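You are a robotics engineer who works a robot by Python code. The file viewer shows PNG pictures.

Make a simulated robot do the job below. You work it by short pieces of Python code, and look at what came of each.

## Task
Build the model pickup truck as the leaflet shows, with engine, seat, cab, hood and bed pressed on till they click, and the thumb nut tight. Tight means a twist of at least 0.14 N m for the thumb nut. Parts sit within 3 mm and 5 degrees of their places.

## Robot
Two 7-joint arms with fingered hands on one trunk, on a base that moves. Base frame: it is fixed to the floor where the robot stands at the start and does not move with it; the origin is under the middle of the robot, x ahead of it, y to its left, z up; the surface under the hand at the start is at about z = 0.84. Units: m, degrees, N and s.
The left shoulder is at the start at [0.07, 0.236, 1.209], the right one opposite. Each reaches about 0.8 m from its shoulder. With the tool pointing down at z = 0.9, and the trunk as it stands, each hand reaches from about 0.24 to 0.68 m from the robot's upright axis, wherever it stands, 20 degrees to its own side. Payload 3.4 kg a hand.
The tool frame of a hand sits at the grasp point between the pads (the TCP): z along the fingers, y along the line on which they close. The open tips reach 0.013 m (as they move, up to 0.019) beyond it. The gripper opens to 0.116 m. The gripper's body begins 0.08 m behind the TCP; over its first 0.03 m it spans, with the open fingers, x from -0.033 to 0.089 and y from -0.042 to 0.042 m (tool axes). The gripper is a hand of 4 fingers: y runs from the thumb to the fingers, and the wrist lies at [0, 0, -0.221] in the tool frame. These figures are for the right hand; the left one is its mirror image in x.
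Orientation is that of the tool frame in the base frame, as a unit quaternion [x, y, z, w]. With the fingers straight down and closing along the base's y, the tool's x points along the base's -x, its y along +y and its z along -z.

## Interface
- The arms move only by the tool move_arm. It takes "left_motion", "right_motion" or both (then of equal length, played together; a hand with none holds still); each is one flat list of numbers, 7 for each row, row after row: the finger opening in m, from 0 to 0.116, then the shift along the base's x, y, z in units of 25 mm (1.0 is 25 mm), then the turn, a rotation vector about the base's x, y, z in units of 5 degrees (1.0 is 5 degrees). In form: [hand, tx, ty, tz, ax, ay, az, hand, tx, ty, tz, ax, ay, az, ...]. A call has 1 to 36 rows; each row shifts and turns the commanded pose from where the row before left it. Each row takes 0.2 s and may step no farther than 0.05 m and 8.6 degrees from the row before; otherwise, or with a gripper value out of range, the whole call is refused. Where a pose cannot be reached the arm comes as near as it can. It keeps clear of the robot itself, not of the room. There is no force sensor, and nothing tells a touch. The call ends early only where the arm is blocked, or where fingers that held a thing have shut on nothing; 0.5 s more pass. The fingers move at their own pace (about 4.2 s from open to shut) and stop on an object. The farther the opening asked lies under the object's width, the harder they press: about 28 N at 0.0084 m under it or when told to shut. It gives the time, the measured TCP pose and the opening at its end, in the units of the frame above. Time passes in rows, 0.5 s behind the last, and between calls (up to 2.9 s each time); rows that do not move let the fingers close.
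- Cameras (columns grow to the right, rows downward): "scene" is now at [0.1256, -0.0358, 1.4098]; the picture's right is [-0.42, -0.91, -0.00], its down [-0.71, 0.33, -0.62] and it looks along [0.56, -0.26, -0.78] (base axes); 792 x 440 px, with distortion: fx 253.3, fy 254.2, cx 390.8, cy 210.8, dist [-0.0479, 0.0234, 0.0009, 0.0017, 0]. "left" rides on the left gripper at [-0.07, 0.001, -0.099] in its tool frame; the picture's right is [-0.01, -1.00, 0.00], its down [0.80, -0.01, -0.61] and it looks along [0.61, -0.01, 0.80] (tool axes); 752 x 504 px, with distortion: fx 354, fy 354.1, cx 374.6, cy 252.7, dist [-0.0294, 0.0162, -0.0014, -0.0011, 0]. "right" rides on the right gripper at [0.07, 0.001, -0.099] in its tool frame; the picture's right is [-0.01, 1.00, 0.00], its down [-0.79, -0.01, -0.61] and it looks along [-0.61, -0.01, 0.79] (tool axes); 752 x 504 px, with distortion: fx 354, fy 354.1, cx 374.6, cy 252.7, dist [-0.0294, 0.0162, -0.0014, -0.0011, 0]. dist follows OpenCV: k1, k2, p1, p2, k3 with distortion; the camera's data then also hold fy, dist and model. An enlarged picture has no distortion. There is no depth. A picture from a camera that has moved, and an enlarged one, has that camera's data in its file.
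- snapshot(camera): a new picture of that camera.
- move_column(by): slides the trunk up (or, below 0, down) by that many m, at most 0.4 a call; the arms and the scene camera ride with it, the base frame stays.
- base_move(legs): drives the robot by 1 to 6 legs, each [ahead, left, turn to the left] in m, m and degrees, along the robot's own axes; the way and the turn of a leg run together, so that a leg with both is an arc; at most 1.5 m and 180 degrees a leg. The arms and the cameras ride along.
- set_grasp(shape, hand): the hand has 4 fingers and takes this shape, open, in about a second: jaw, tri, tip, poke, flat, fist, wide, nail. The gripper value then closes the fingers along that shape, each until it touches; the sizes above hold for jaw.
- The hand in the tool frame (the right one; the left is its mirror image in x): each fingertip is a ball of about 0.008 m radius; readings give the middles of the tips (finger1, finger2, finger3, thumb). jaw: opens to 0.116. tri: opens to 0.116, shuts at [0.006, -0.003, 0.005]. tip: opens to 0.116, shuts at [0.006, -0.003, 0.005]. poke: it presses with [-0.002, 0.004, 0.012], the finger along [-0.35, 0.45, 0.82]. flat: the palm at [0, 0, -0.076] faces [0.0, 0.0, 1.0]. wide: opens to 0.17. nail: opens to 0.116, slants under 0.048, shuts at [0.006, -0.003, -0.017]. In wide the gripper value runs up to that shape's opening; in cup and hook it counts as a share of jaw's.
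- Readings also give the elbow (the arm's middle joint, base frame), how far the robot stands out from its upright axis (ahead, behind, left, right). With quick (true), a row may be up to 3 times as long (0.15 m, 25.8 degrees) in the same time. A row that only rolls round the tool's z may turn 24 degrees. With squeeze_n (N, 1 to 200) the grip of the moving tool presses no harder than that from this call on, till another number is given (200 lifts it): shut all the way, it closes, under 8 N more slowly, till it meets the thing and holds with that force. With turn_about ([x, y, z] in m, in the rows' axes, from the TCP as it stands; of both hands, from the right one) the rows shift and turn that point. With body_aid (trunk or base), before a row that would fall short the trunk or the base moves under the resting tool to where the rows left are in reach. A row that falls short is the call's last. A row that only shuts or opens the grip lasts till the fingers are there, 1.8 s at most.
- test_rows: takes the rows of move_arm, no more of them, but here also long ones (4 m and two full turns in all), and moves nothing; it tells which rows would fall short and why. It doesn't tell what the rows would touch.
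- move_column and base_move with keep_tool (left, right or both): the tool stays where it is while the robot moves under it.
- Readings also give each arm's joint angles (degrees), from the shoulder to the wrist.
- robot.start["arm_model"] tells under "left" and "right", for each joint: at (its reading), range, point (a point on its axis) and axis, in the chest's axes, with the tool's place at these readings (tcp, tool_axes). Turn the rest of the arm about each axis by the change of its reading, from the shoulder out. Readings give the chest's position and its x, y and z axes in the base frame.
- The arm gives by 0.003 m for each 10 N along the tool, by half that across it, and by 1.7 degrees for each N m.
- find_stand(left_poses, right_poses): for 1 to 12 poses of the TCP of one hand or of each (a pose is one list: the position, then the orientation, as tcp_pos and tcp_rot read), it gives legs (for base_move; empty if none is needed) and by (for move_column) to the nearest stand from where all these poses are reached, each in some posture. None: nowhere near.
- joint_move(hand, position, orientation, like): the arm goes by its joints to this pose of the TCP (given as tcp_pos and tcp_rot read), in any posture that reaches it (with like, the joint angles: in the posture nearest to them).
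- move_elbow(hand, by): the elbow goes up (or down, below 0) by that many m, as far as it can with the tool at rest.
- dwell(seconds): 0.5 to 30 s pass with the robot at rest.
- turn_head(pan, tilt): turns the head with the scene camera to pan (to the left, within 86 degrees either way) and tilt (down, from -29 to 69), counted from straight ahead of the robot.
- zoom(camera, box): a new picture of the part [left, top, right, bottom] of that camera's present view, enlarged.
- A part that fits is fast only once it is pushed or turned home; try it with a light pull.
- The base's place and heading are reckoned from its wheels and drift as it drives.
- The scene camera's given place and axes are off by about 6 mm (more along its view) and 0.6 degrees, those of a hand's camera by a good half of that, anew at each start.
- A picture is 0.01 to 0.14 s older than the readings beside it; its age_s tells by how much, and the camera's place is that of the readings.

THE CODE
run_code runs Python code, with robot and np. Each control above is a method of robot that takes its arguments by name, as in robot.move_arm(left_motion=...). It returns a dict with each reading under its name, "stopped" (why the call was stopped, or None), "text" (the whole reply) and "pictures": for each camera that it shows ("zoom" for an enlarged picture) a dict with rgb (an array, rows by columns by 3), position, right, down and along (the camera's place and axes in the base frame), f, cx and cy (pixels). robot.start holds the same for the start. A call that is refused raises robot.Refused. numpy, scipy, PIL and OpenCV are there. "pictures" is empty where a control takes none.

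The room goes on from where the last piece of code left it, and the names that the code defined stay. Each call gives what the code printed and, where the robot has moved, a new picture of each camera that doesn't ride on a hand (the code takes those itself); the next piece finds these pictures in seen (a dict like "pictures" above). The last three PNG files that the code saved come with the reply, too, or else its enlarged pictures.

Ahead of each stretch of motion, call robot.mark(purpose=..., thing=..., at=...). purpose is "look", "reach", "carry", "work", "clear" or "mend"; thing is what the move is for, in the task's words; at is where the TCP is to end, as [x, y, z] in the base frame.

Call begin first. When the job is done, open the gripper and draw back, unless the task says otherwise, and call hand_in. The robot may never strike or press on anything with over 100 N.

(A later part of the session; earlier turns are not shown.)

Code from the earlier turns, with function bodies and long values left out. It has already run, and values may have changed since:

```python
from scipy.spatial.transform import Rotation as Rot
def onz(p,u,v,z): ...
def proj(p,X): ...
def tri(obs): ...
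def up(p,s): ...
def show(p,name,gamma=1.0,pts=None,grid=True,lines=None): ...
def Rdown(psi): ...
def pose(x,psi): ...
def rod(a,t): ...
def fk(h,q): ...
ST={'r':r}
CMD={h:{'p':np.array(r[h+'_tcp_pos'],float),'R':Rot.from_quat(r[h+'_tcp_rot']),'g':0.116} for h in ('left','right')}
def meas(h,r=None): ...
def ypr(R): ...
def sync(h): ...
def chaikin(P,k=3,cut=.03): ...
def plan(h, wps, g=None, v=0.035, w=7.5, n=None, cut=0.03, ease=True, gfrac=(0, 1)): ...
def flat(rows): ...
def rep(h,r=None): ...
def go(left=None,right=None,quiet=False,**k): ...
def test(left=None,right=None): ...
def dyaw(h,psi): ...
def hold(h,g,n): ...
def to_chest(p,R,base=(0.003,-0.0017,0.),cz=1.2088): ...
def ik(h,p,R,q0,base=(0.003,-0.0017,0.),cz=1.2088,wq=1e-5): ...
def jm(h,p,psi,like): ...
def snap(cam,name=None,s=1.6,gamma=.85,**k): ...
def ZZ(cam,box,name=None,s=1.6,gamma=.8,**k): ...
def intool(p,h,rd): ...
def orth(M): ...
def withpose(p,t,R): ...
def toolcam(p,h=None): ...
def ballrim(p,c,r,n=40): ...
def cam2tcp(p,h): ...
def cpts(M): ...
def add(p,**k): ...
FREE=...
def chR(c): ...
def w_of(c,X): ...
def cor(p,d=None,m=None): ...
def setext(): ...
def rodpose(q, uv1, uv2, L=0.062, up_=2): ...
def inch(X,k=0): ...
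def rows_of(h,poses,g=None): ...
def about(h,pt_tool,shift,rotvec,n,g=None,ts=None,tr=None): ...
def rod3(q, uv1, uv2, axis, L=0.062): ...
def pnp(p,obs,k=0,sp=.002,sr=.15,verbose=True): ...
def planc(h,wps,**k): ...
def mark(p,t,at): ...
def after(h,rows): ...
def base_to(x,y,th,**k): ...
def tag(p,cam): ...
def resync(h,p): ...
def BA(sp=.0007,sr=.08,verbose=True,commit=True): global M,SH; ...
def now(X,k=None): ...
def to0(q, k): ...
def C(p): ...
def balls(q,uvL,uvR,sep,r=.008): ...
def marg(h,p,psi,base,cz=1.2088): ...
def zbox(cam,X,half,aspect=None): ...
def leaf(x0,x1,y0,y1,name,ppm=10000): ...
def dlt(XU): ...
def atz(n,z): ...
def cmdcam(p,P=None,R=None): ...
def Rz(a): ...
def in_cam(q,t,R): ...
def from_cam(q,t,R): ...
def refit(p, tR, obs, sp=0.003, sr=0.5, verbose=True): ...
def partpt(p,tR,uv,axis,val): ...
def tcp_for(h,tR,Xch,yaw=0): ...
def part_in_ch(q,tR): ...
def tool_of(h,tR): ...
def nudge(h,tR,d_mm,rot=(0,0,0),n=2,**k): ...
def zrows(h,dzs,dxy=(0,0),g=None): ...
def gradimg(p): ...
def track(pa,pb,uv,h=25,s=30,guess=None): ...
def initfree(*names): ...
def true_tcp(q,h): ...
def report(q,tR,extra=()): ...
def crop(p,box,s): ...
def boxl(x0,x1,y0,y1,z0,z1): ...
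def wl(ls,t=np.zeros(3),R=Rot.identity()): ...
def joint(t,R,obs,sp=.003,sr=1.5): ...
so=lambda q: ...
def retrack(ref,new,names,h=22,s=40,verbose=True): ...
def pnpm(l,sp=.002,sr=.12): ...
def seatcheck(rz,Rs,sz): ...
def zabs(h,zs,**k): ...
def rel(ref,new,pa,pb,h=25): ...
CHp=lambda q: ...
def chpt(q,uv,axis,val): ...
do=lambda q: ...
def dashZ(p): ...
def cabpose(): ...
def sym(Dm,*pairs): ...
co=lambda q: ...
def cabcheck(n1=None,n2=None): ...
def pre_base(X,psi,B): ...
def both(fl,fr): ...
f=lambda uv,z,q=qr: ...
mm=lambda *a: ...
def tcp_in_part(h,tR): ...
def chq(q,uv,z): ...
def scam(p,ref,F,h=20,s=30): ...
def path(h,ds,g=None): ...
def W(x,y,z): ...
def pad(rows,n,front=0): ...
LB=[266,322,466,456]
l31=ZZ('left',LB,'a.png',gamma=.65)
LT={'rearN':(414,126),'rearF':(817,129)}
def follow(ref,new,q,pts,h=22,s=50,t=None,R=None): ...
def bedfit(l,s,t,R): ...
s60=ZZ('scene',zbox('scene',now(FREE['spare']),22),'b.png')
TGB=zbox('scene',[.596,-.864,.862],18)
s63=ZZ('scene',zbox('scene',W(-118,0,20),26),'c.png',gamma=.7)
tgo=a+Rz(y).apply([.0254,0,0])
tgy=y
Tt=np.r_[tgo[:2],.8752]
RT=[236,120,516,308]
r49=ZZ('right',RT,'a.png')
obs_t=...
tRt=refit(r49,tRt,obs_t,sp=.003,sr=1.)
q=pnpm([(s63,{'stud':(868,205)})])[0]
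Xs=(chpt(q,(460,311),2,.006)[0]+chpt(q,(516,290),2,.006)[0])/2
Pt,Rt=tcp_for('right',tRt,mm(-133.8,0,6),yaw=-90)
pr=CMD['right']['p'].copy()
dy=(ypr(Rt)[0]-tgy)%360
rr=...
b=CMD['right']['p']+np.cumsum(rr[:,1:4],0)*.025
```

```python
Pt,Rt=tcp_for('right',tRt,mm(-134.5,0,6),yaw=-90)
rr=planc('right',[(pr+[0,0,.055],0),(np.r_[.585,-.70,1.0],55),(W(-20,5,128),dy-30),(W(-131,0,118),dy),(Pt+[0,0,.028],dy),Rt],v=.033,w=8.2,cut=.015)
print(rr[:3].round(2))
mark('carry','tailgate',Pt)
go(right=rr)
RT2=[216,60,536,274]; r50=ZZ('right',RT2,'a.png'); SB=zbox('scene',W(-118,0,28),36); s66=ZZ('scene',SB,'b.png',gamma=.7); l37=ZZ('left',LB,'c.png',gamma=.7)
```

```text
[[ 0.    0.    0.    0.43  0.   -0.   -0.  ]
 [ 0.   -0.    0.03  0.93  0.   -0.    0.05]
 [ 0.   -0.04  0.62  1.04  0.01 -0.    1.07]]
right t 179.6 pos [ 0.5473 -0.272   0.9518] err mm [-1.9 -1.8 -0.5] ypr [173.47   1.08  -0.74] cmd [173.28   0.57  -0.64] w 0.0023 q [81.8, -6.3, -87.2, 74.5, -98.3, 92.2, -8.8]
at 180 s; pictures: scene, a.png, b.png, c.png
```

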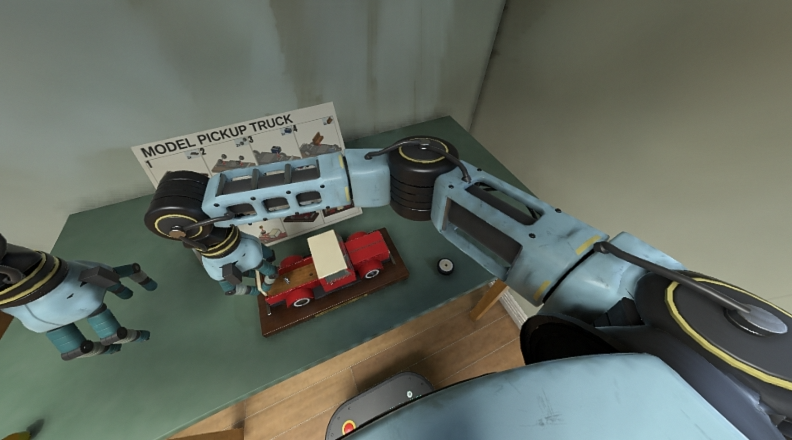

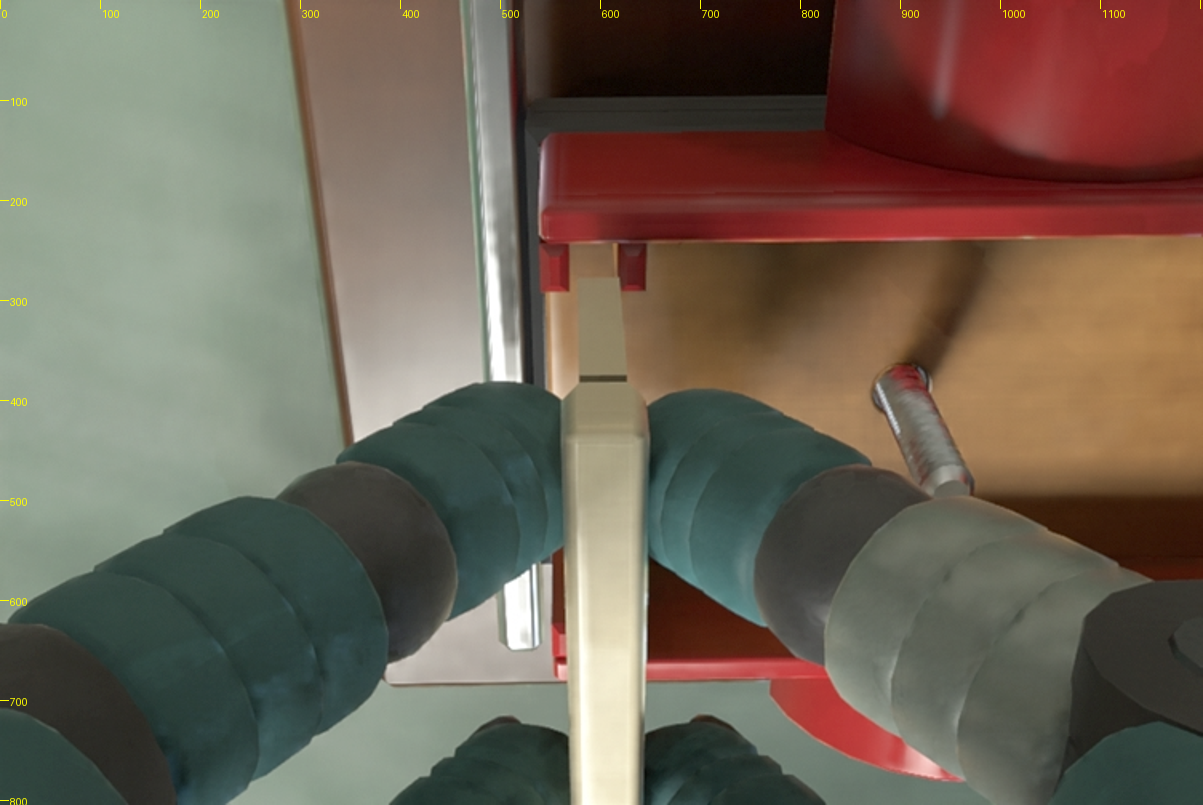

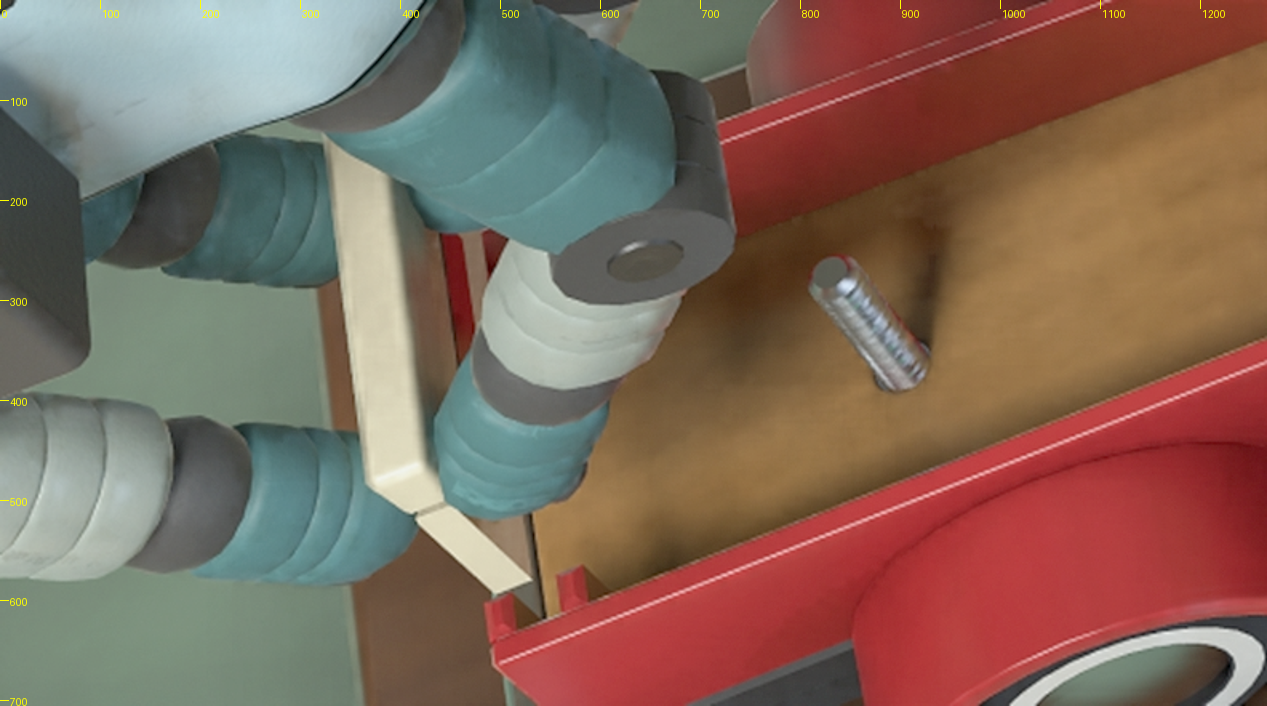

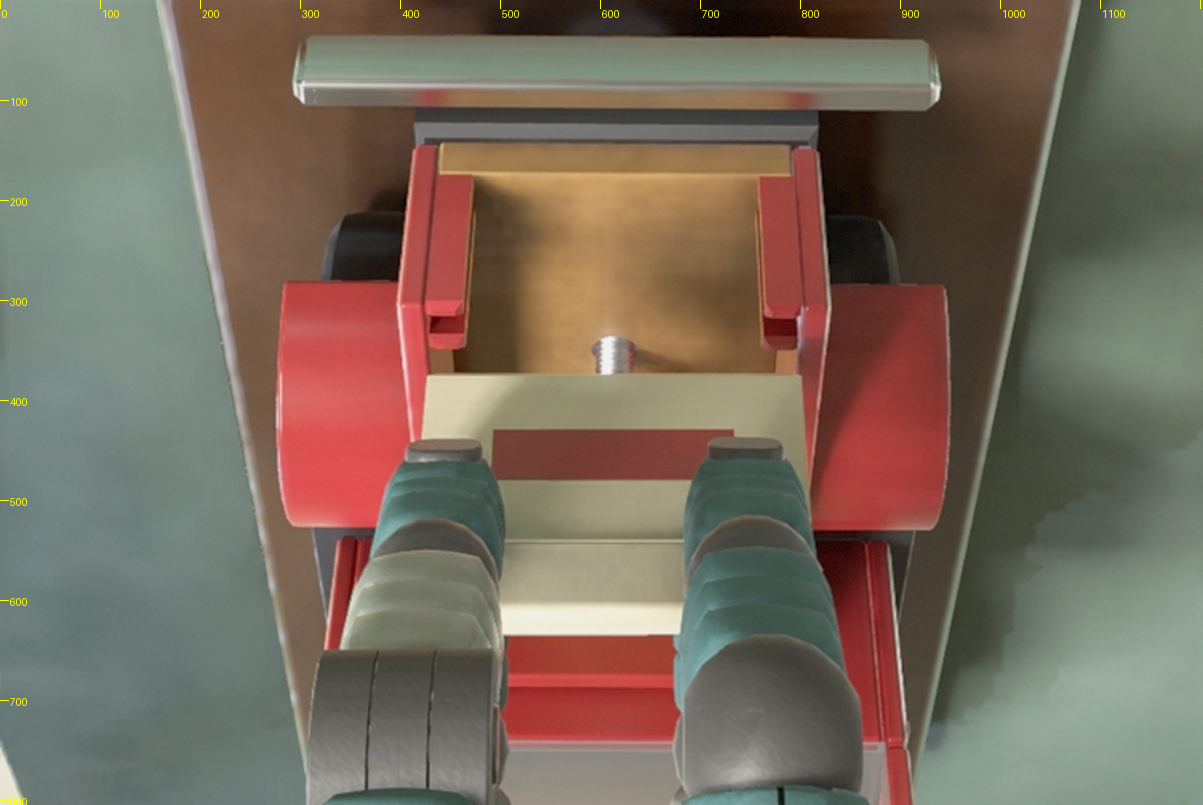

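```python
ql=scam(l37,l31,LT)
XS=-134.7
qs=pnpm([(s66,{'stud':(831,274),tuple(mm(-139.7,-29.6,27.6)):(497,665)})])[0]
print([chpt(qs,uv,2,.026) for uv in ((513,597),(557,576))])
qr=pnpm([(r50,{tuple(mm(XS-2.5,21,26)):(569,291),tuple(mm(XS+2.5,23,26)):(618,268),tuple(mm(-95.5,0,6)):(902,386),tuple(mm(-139.7,-29.8,28)):(557,679)})])[0]
t,R=report(qr,tRt)
ob=[(ql,mm(25.4,-2.1,0),(427,375)),(ql,mm(-25.4,-2.1,0),(801,375)),(qs,mm(25.4,2.1,0),(531,580)),(qs,mm(25.4,-2.1,0),(499,592)),(qs,mm(25.4,0,24),(433,511)),
 (qr,mm(-25.4,-2.1,0),(577,278)),(qr,mm(-25.4,2.1,0),(620,278)),(qr,mm(-25.4,0,24),(603.5,376)),(qr,mm(-24.8,0,33.6),(606,438))]
t1,R1=joint(t,R,ob)
for X in (mm(25.4,0,0),mm(-25.4,0,0),mm(0,0,30)): print((t1+R1.apply(X))*1e3)
print('bed centre',chpt(ql,(614.5,308),0,-.1397))
```

```text
[ 1.3 -4.6] 0.93;[ 1.3 -4.6] 0.92;[ 1.6 -4.2] 0.96;[ 1.5 -4.1] 0.95;
pnp [-0.57 -0.55 -0.18] [-0.01 -0.02 -0.03] res [ 0.4  0.2 -0.6  0.7 -0.1 -0.5  0.2 -0.3]

pnp [ 0.41  0.17 -0.22] [-0.03 -0.02  0.06] res [-0.8 -0.4  0.7  0.4]
[array([-137.59,  -21.22,   26.  ]), array([-132.57,  -20.74,   26.  ])]

pnp [-0.06 -0.64  0.62] [ 0.11  0.14 -0.07] res [ 1.6 -3.5 -0.3  0.2 -3.2  1.4  1.7  2.5]
part [-134.07   -0.67   34.38] yaw,pitch,roll [-90.04   0.13  -0.54]
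joint [-134.25    0.14   35.72] ypr [-89.81  -0.03  -0.36] sd [0.06 0.07 0.08] [0.1  0.18 0.13] res [ 0.8 -1.9 -1.1 -1.8  3.4 -1.2 -2.6  1.7 -1.3 -3.8  0.6 -0.1  0.2 -0.8  0.1  3.5 -0.  -0.4]
[-134.1617  -25.2585   35.8729]
[-134.3306   25.5402   35.5576]
[-134.2598    0.327    65.7147]
bed centre [-139.7     0.07   27.85]
at 180 s; pictures: none, as the robot has not moved
```

```python
z_home=CMD['right']['p'][2]-.0295
go(right=path('right',[(-.5,0,-2.5),(-.5,0,-5.5)]))
r51=ZZ('right',RT2,'a.png'); s67=ZZ('scene',SB,'b.png',gamma=.7); l38=ZZ('left',LB,'c.png',gamma=.7)
```

```text
right t 180.5 pos [ 0.5477 -0.2709  0.9445] err mm [-1.5 -1.2 -2.3] ypr [173.47   1.08  -0.74] cmd [173.28   0.57  -0.64] w 0.0023 q [81.3, -6.5, -87.7, 74.0, -98.6, 91.6, -9.0]
at 180 s; pictures: scene, a.png, b.png, c.png
```

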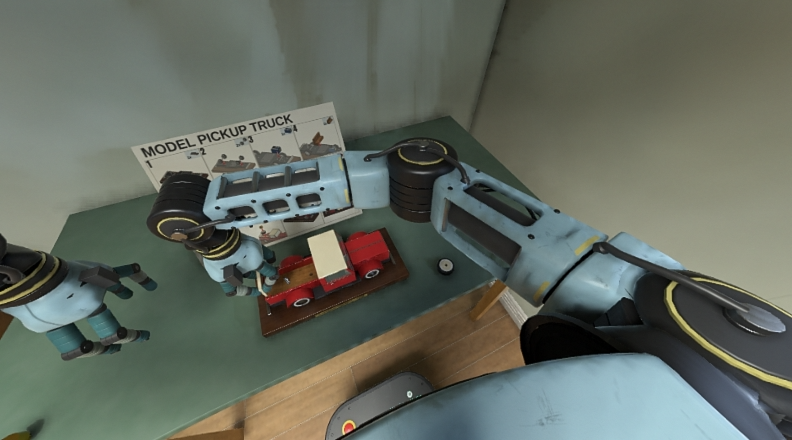

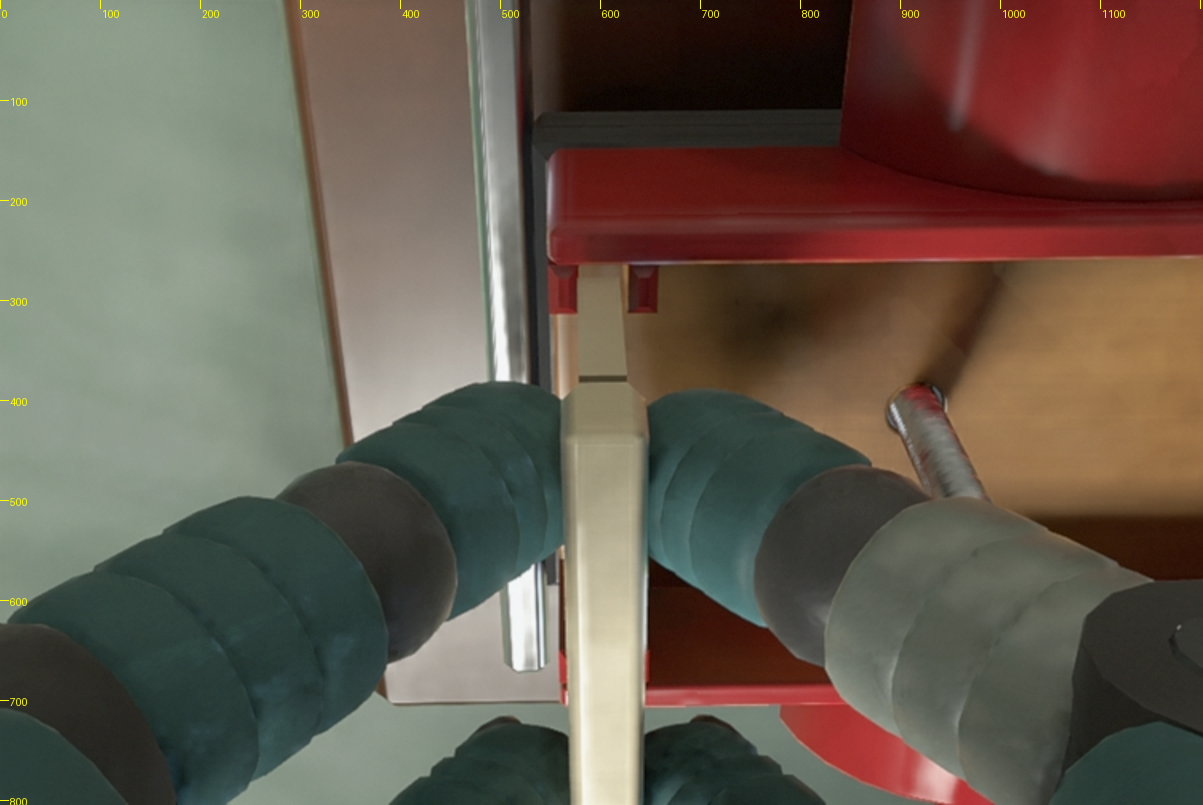

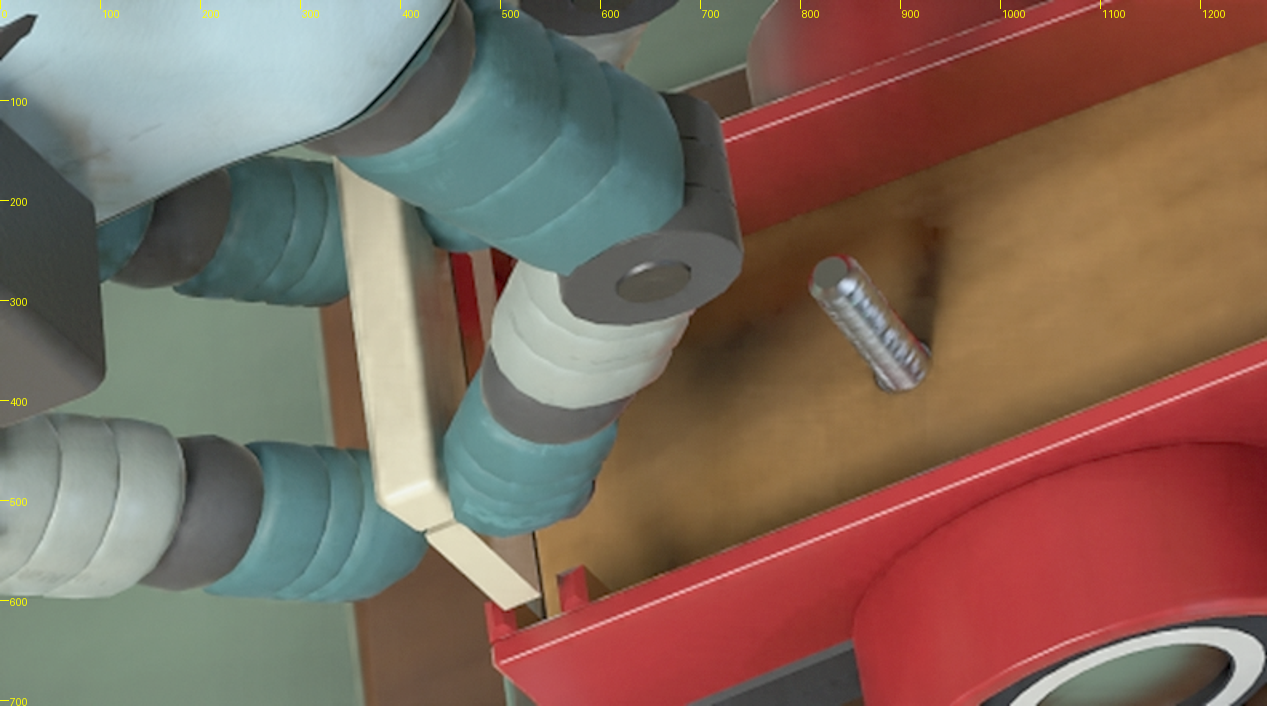

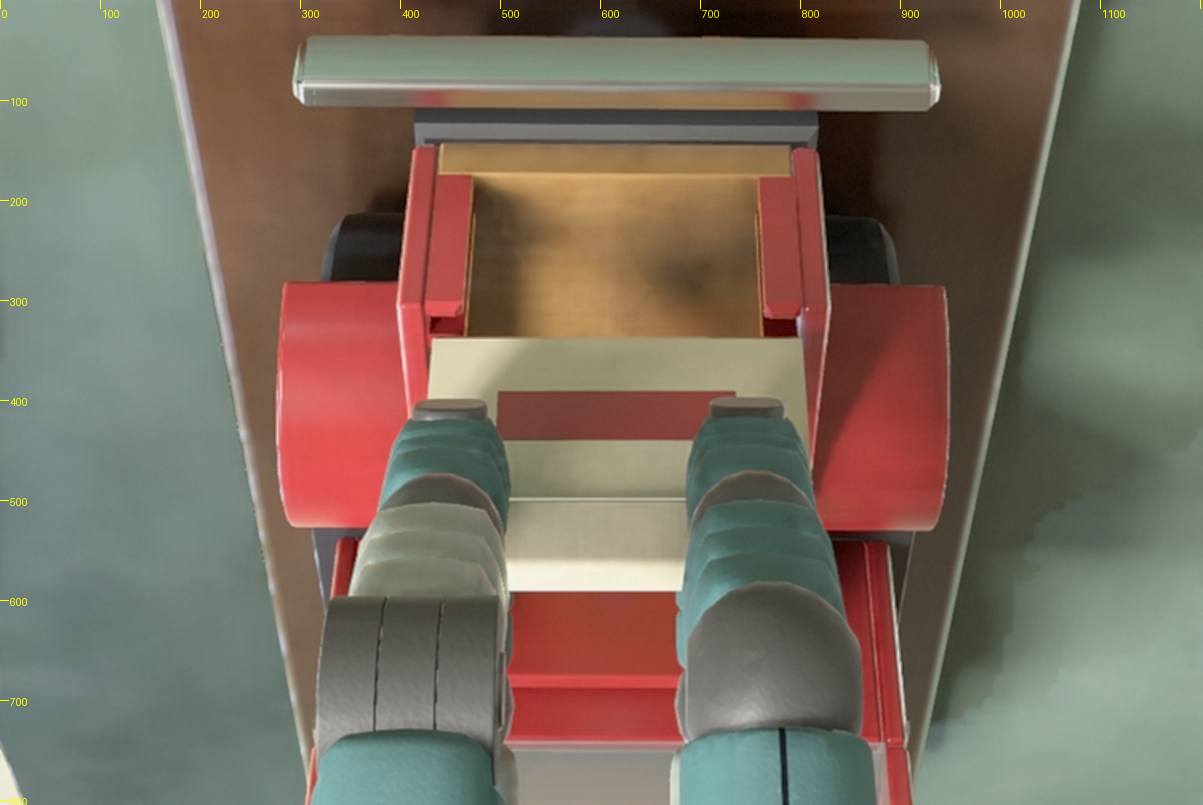

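```python
go(right=path('right',[(.3,-.4,-.8),(.3,-.4,-3),(.3,-.4,-6.5)]))
r52=ZZ('right',RT2,'a.png'); l39=ZZ('left',LB,'c.png',gamma=.7)
```

```text
right t 181.4 pos [ 0.5451 -0.2714  0.9397] err mm [-3.7 -1.4 -0.6] ypr [173.35   1.08  -0.74] cmd [173.28   0.57  -0.64] w 0.0023 q [80.6, -6.4, -88.3, 74.2, -99.1, 90.9, -8.9]
at 181 s; pictures: scene, a.png, c.png
```

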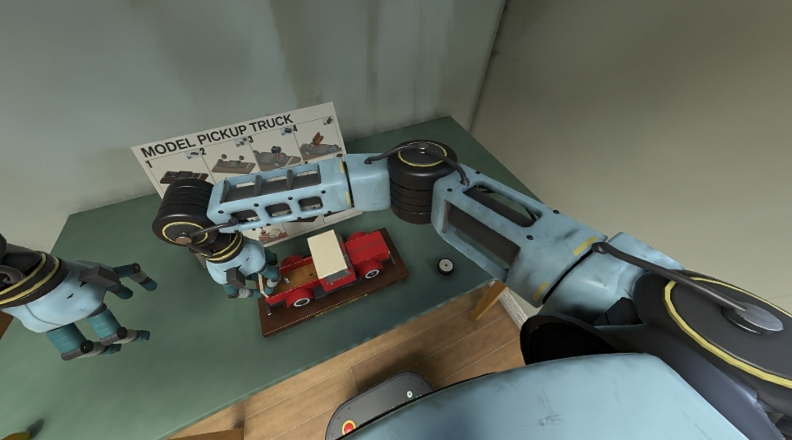

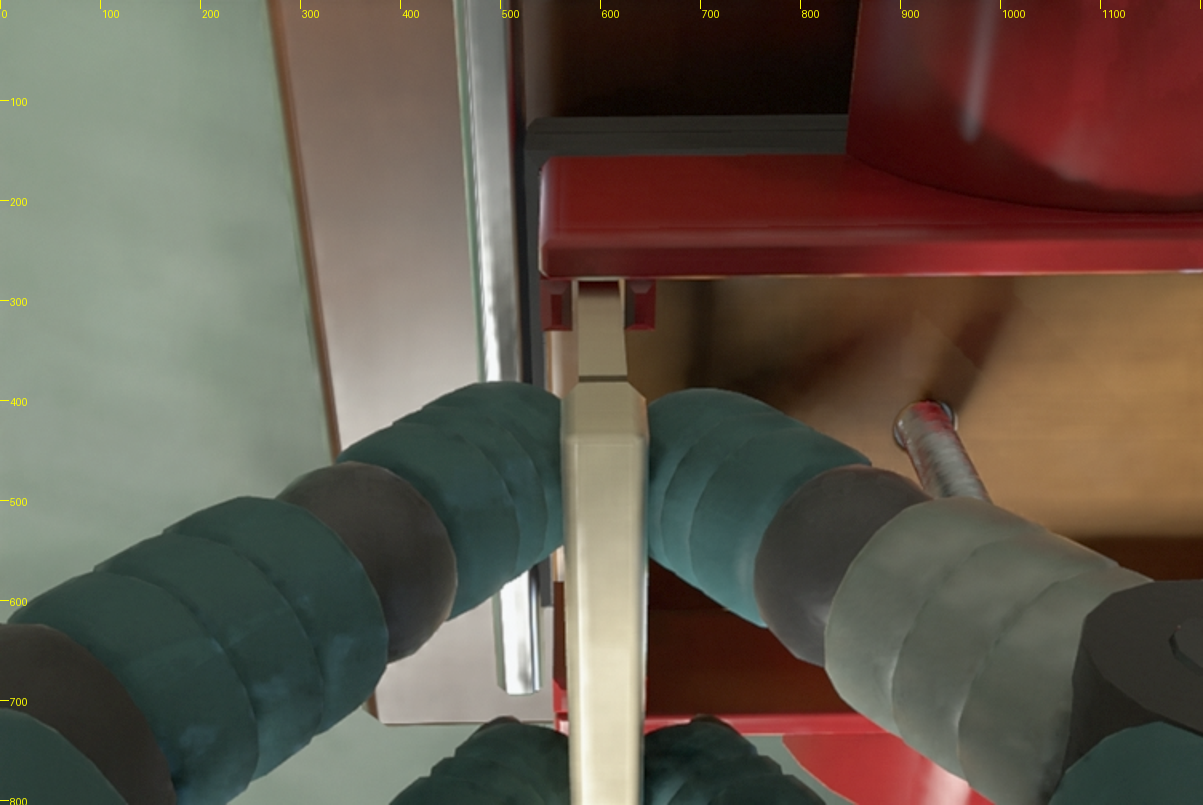

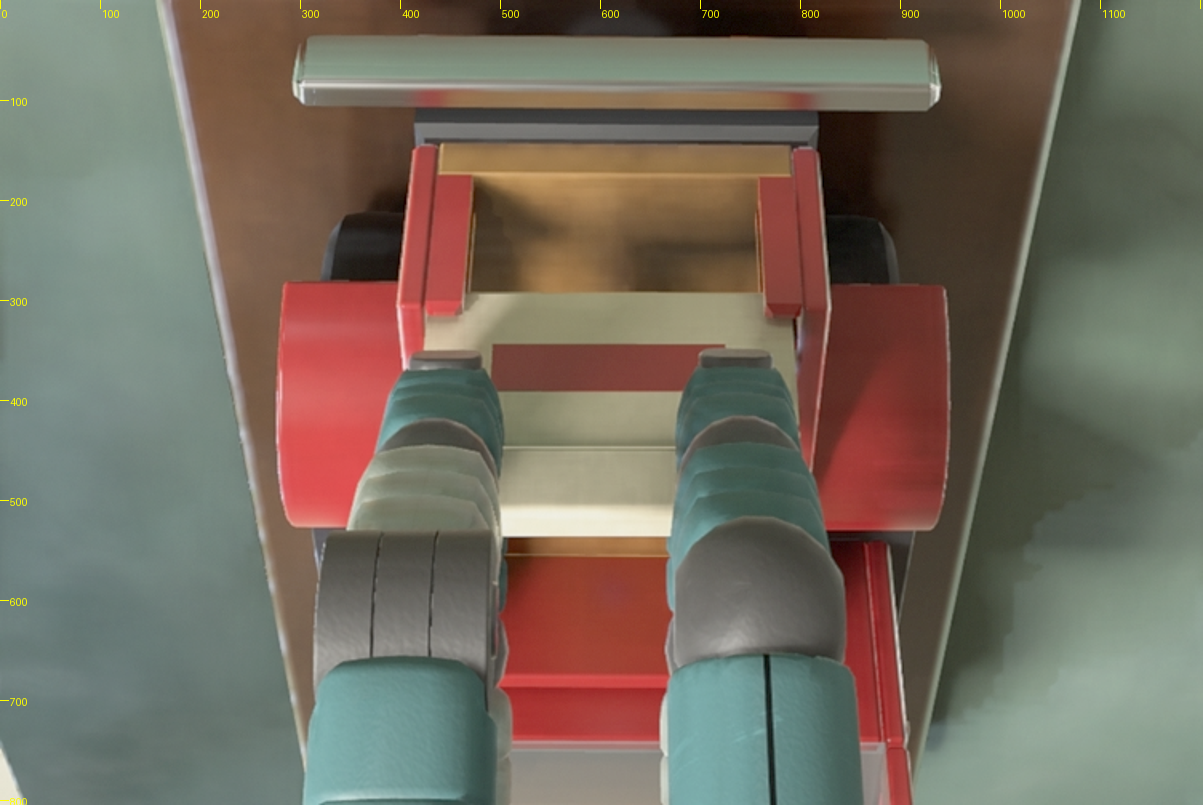

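```python
print((CMD['right']['p'][2]-z_home)*1e3)
go(right=zabs('right',[14,9.5,5,1.8,0],dxy=(0,.2)))
r53=ZZ('right',RT2,'a.png'); l40=ZZ('left',LB,'c.png',gamma=.7)
```

```text
17.50000000000007
right t 182.7 pos [ 0.5462 -0.2709  0.9281] err mm [-2.8 -0.9  5.3] ypr [173.47   1.32  -0.96] cmd [173.28   0.57  -0.64] w 0.0026 q [79.6, -7.0, -89.3, 72.5, -99.5, 89.9, -9.9]
at 183 s; pictures: scene, a.png, c.png
```

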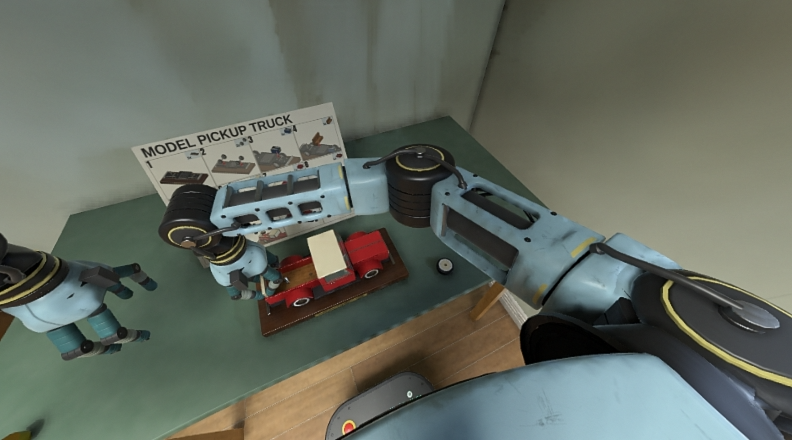

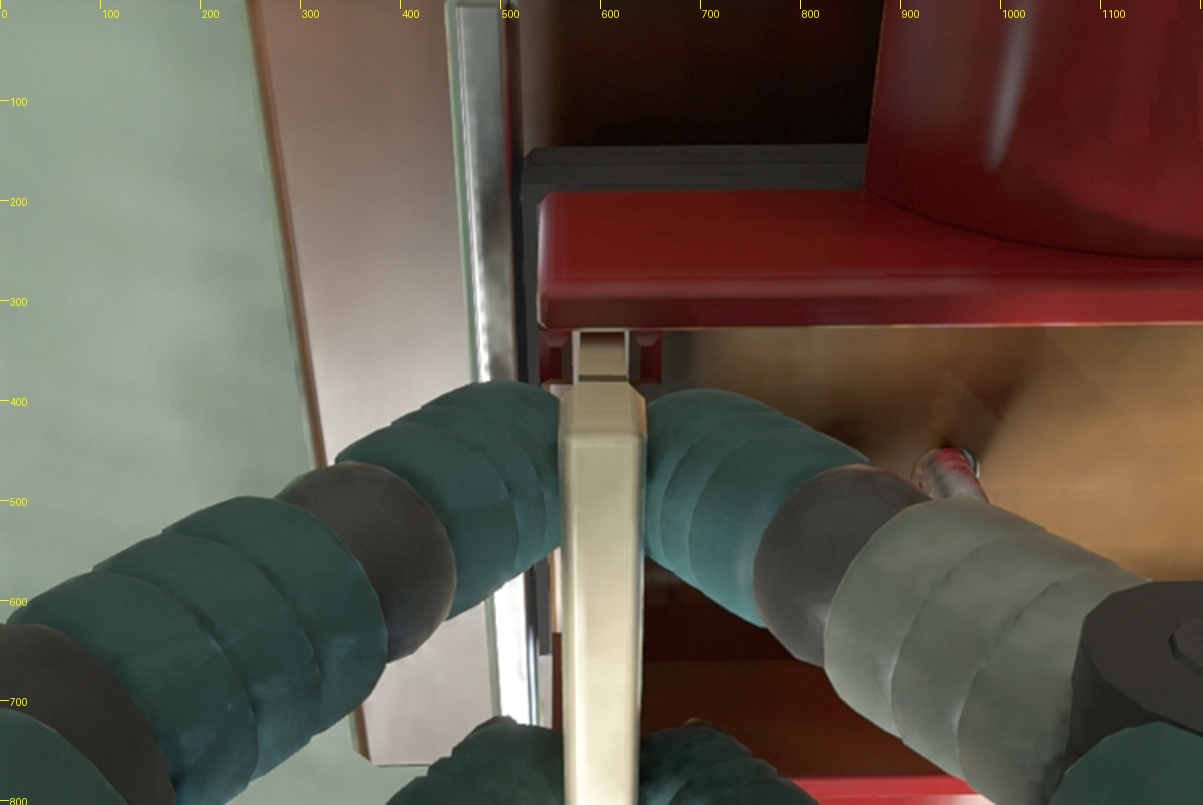

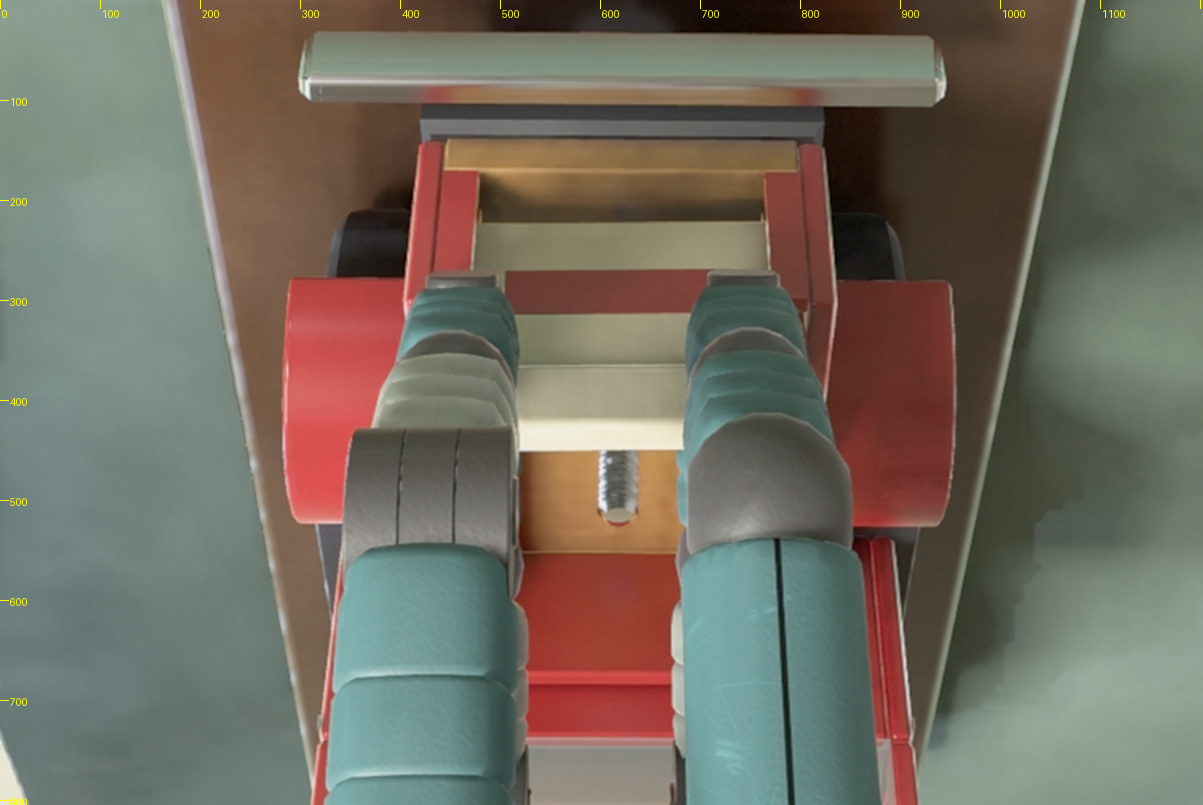

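```python
mark('clear','tailgate',CMD['right']['p']+[0,0,.005])
go(right=np.vstack([zabs('right',[5.5]),hold('right',.016,2)]))
r54=ZZ('right',RT2,'a.png'); l41=ZZ('left',LB,'c.png',gamma=.7)
```

```text
right t 184.2 pos [ 0.5464 -0.2687  0.9281] err mm [-2.6  1.3 -0.2] ypr [173.35   0.96  -0.75] cmd [173.28   0.57  -0.64] w 0.0169 q [79.7, -6.8, -89.3, 73.2, -99.6, 89.8, -9.3]
at 185 s; pictures: scene, a.png, c.png
```

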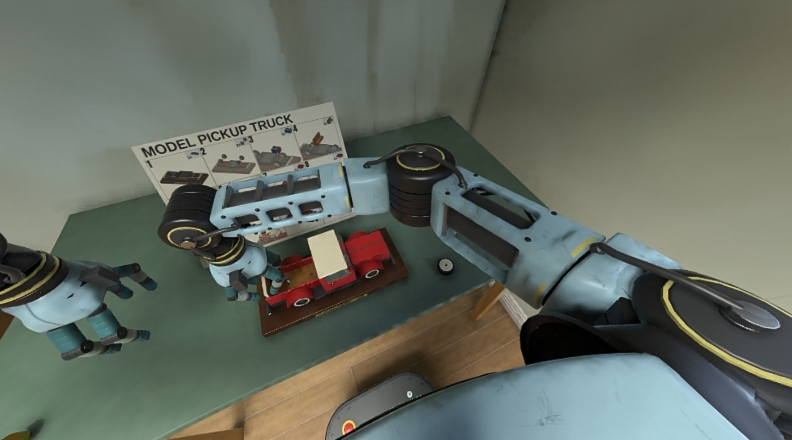

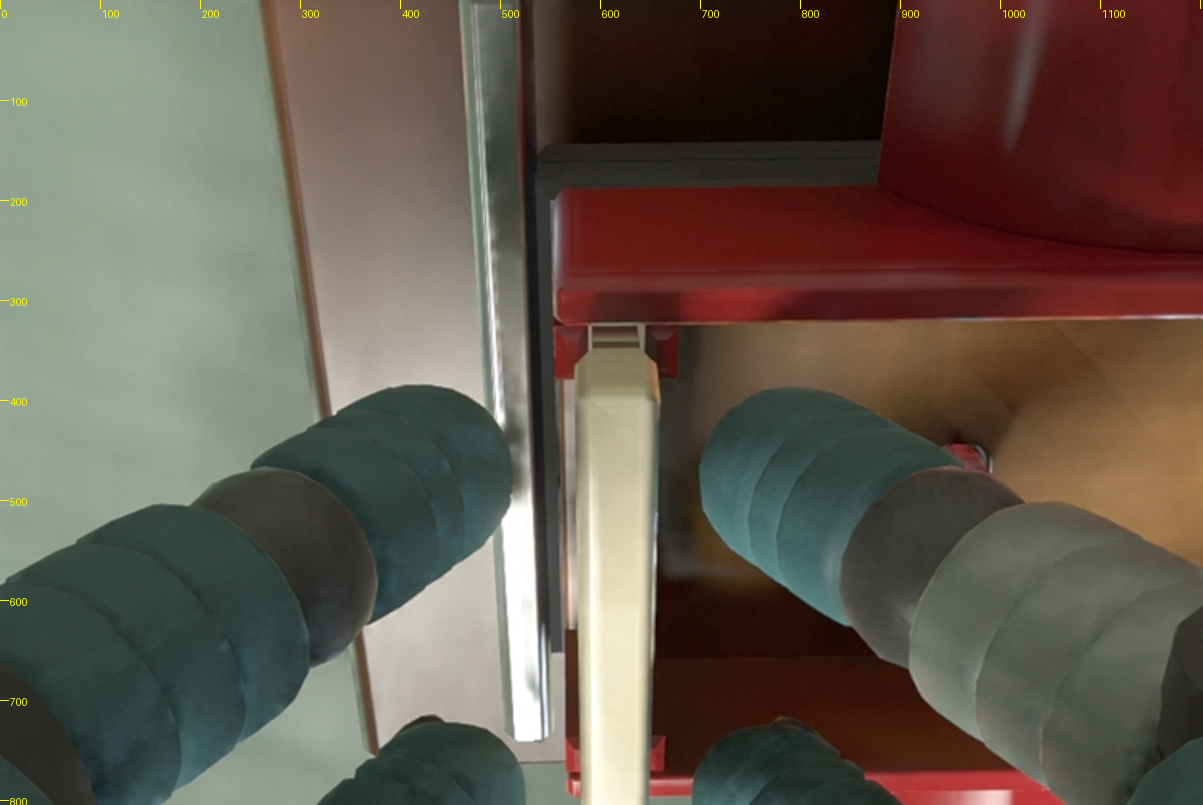

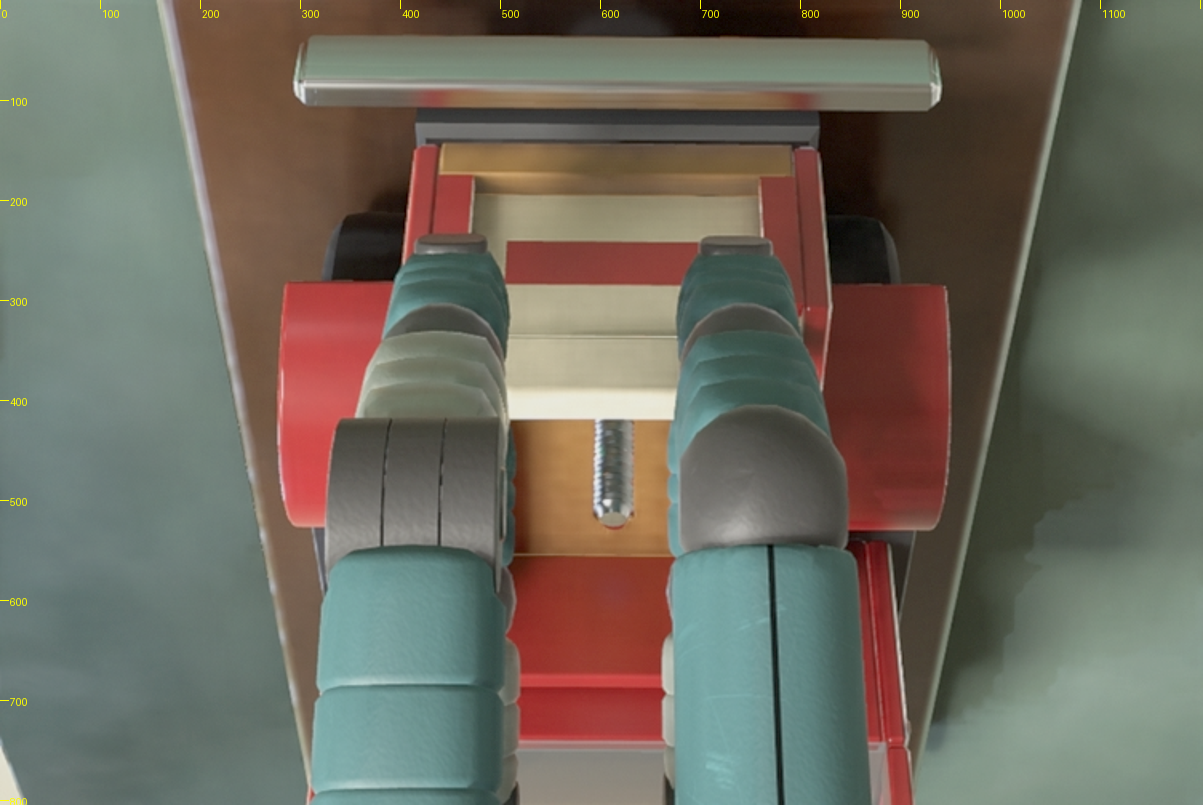

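```python
ql=scam(l41,l31,LT)
print('floor edge',chpt(ql,(616,173.5),0,-.1397),'plate bottom',chpt(ql,(616,195),0,-.1369),'stripe',chpt(ql,(616,242),0,-.1369),chpt(ql,(616,284),0,-.1369),'bar',chpt(ql,(616,337),0,-.1369))
q_=scam(l37,l31,LT); print('hover bottom',chpt(q_,(614,375),0,-.1364),chpt(q_,(614,430),0,-.1364),chpt(q_,(614,480),0,-.1364),chpt(q_,(614,542),0,-.1364))
_=ZZ('left',[325,340,405,394],'a.png',gamma=.7); _=ZZ('scene',SB,'b.png',gamma=.7)
```

```text
[ 2.4 -4.3] 0.93;[ 2.3 -4.2] 0.9;[ 2.5 -3.9] 0.96;[ 2.3 -3.8] 0.96;
pnp [ 0.68  0.36 -0.37] [ 0.01 -0.03 -0.01] res [ 0.3  0.1 -0.6  0.6 -0.1 -0.5  0.4 -0.3]
floor edge [-139.7    -0.18    5.4 ] plate bottom [-136.9    -0.15    7.11] stripe [-136.9    -0.05   15.17] [-136.9     0.04   22.1 ] bar [-136.9     0.15   30.48]
[ 1.3 -4.6] 0.93;[ 1.3 -4.6] 0.92;[ 1.6 -4.2] 0.96;[ 1.5 -4.1] 0.95;
pnp [-0.57 -0.55 -0.18] [-0.01 -0.02 -0.03] res [ 0.4  0.2 -0.6  0.7 -0.1 -0.5  0.2 -0.3]
hover bottom [-136.4     0.13   36.03] [-136.4     0.25   44.1 ] [-136.4     0.35   51.14] [-136.4     0.48   59.48]
at 185 s; pictures: a.png, b.png
```

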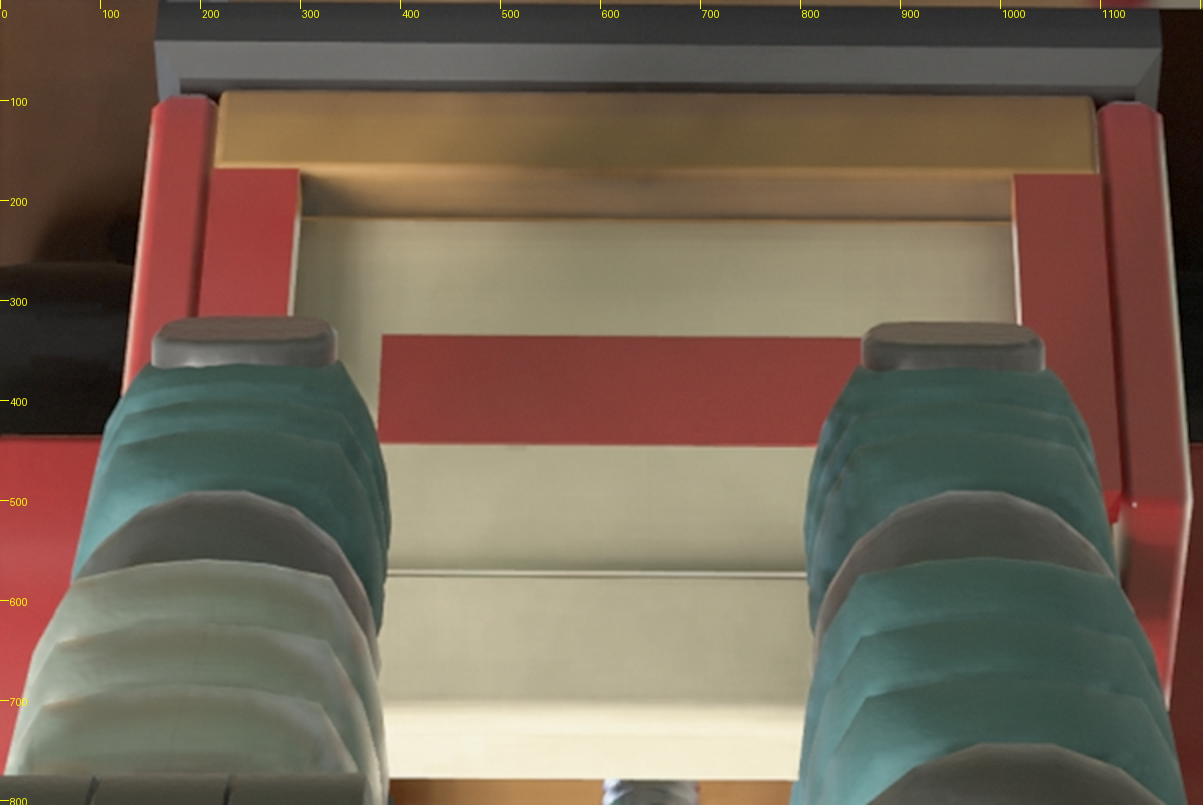

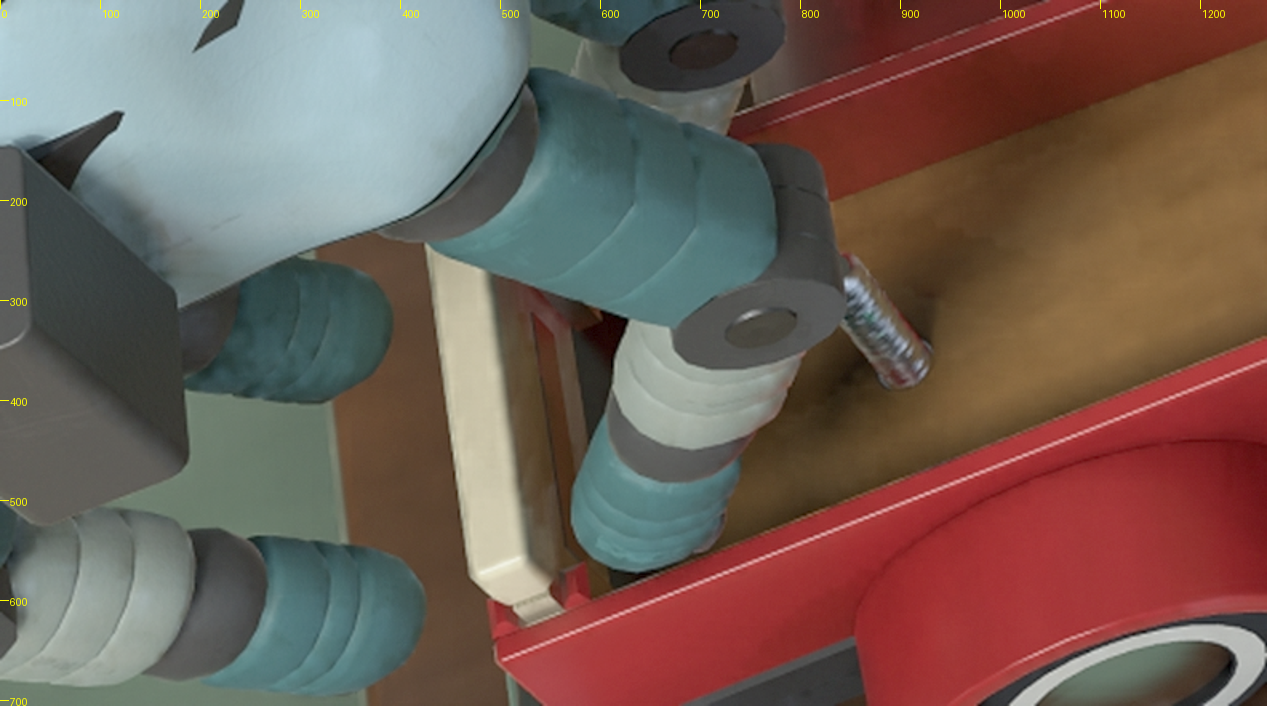

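```python
s68=ZZ('scene',[0,405,63,440],'a.png')
SP=now(FREE['spare']); NU=now(FREE['nut']); print(SP,NU,onz(C(s60) if False else cor(s60),637,400,SP[2]),proj(cor(s68),NU))
print([j['range'] for j in robot.start['arm_model']['left']['joints']] if 'joints' in robot.start['arm_model']['left'] else robot.start['arm_model']['left'])
PIN=np.array([-.019,0,.0045])
def Rtilt(psi,t): return Rdown(psi)*Rot.from_euler('y',t,degrees=True)
print(Rtilt(0,10).apply([.038,0,0]))
B=ST['r']['robot x, y, heading']; q0=[80,40,-85,90,-95,88,160]
for psi in range(180,-40,-30):
    R=Rtilt(psi,10); p=W(-95.4,0,39)-R.apply(PIN); q0,e=ik('left',p,R,q0,base=B,cz=1.2088); print(psi,np.round(q0),round(e,4))
print(marg('right',W(-95.4,0,40),-6.6,B),marg('right',np.array([.364,-.415,.975]),30,B),marg('right',SP,83.4,B))
```

```text
[ 0.4186 -0.6484  0.8544] [0.5328 0.1427 0.8603] [ 0.4179 -0.6478  0.8544] [[286.4913 660.8593]]
{'at': [96.04, 1.82, -80.68, 61.44, -89.26, 101.14, -29.81], 'range': [[-66.0, 170.0], [-23.0, 147.0], [-147.0, 147.0], [2.0, 144.0], [-164.0, 164.0], [-115.0, 115.0], [-172.0, 172.0]], 'point': [[0.0669, 0.1711, 0.0], [0.0669, 0.238, -0.0001], [0.1484, 0.2406, 0.0087], [0.339, 0.2184, 0.0341], [0.4112, 0.1501, 0.0537], [0.5117, -0.0255, 0.0944], [0.5119, -0.0256, 0.0394]], 'axis': [[0.0, -1.0, 0.0016], [-0.1077, 0.0016, 0.9942], [-0.9937, -0.0319, -0.1076], [0.1114, -0.1634, -0.9803], [-0.487, 0.8508, -0.1972], [0.8676, 0.4972, 0.0026], [-0.0042, 0.0022, 1.0]], 'slides': [False, False, False, False, False, False, False], 'tcp': [0.5126, -0.026, -0.1271], 'tool_axes': [[-1.0, -0.0001, -0.0042], [-0.0001, 1.0, -0.0022], [0.0042, -0.0022, -1.0]]}
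[-0.0374  0.      0.0066]
180 [  71.   33.  -81.  112. -115.   93.  172.] 0.0
150 [  72.   36.  -82.  113. -112.   87.  142.] 0.0
120 [  73.   37.  -82.  112. -107.   83.  110.] 0.0
90 [  73.   37.  -82.  110. -101.   83.   78.] 0.0
60 [ 74.  36. -83. 107. -96.  85.  46.] 0.0
30 [ 75.  34. -84. 105. -93.  89.  16.] 0.0
0 [ 77.  32. -85. 103. -92.  93. -13.] 0.0
-30 [ 79.  30. -87. 102. -93.  96. -42.] 0.0
(array([  67.2221,    0.5795,  -76.0603,   82.3525, -114.5586,   99.4369,  167.5961]), np.float64(6.3641128344434645e-06)) (array([ 74.7673,  28.1286, -82.1667, 138.231 , -98.5173, 100.1611, 162.5224]), np.float64(7.868714041578707e-06)) (array([  62.6323,   78.2352,  -90.2384,  131.0825, -112.4061,   73.7293,   56.78  ]), np.float64(8.113485227441137e-06))
at 185 s; pictures: a.png
```

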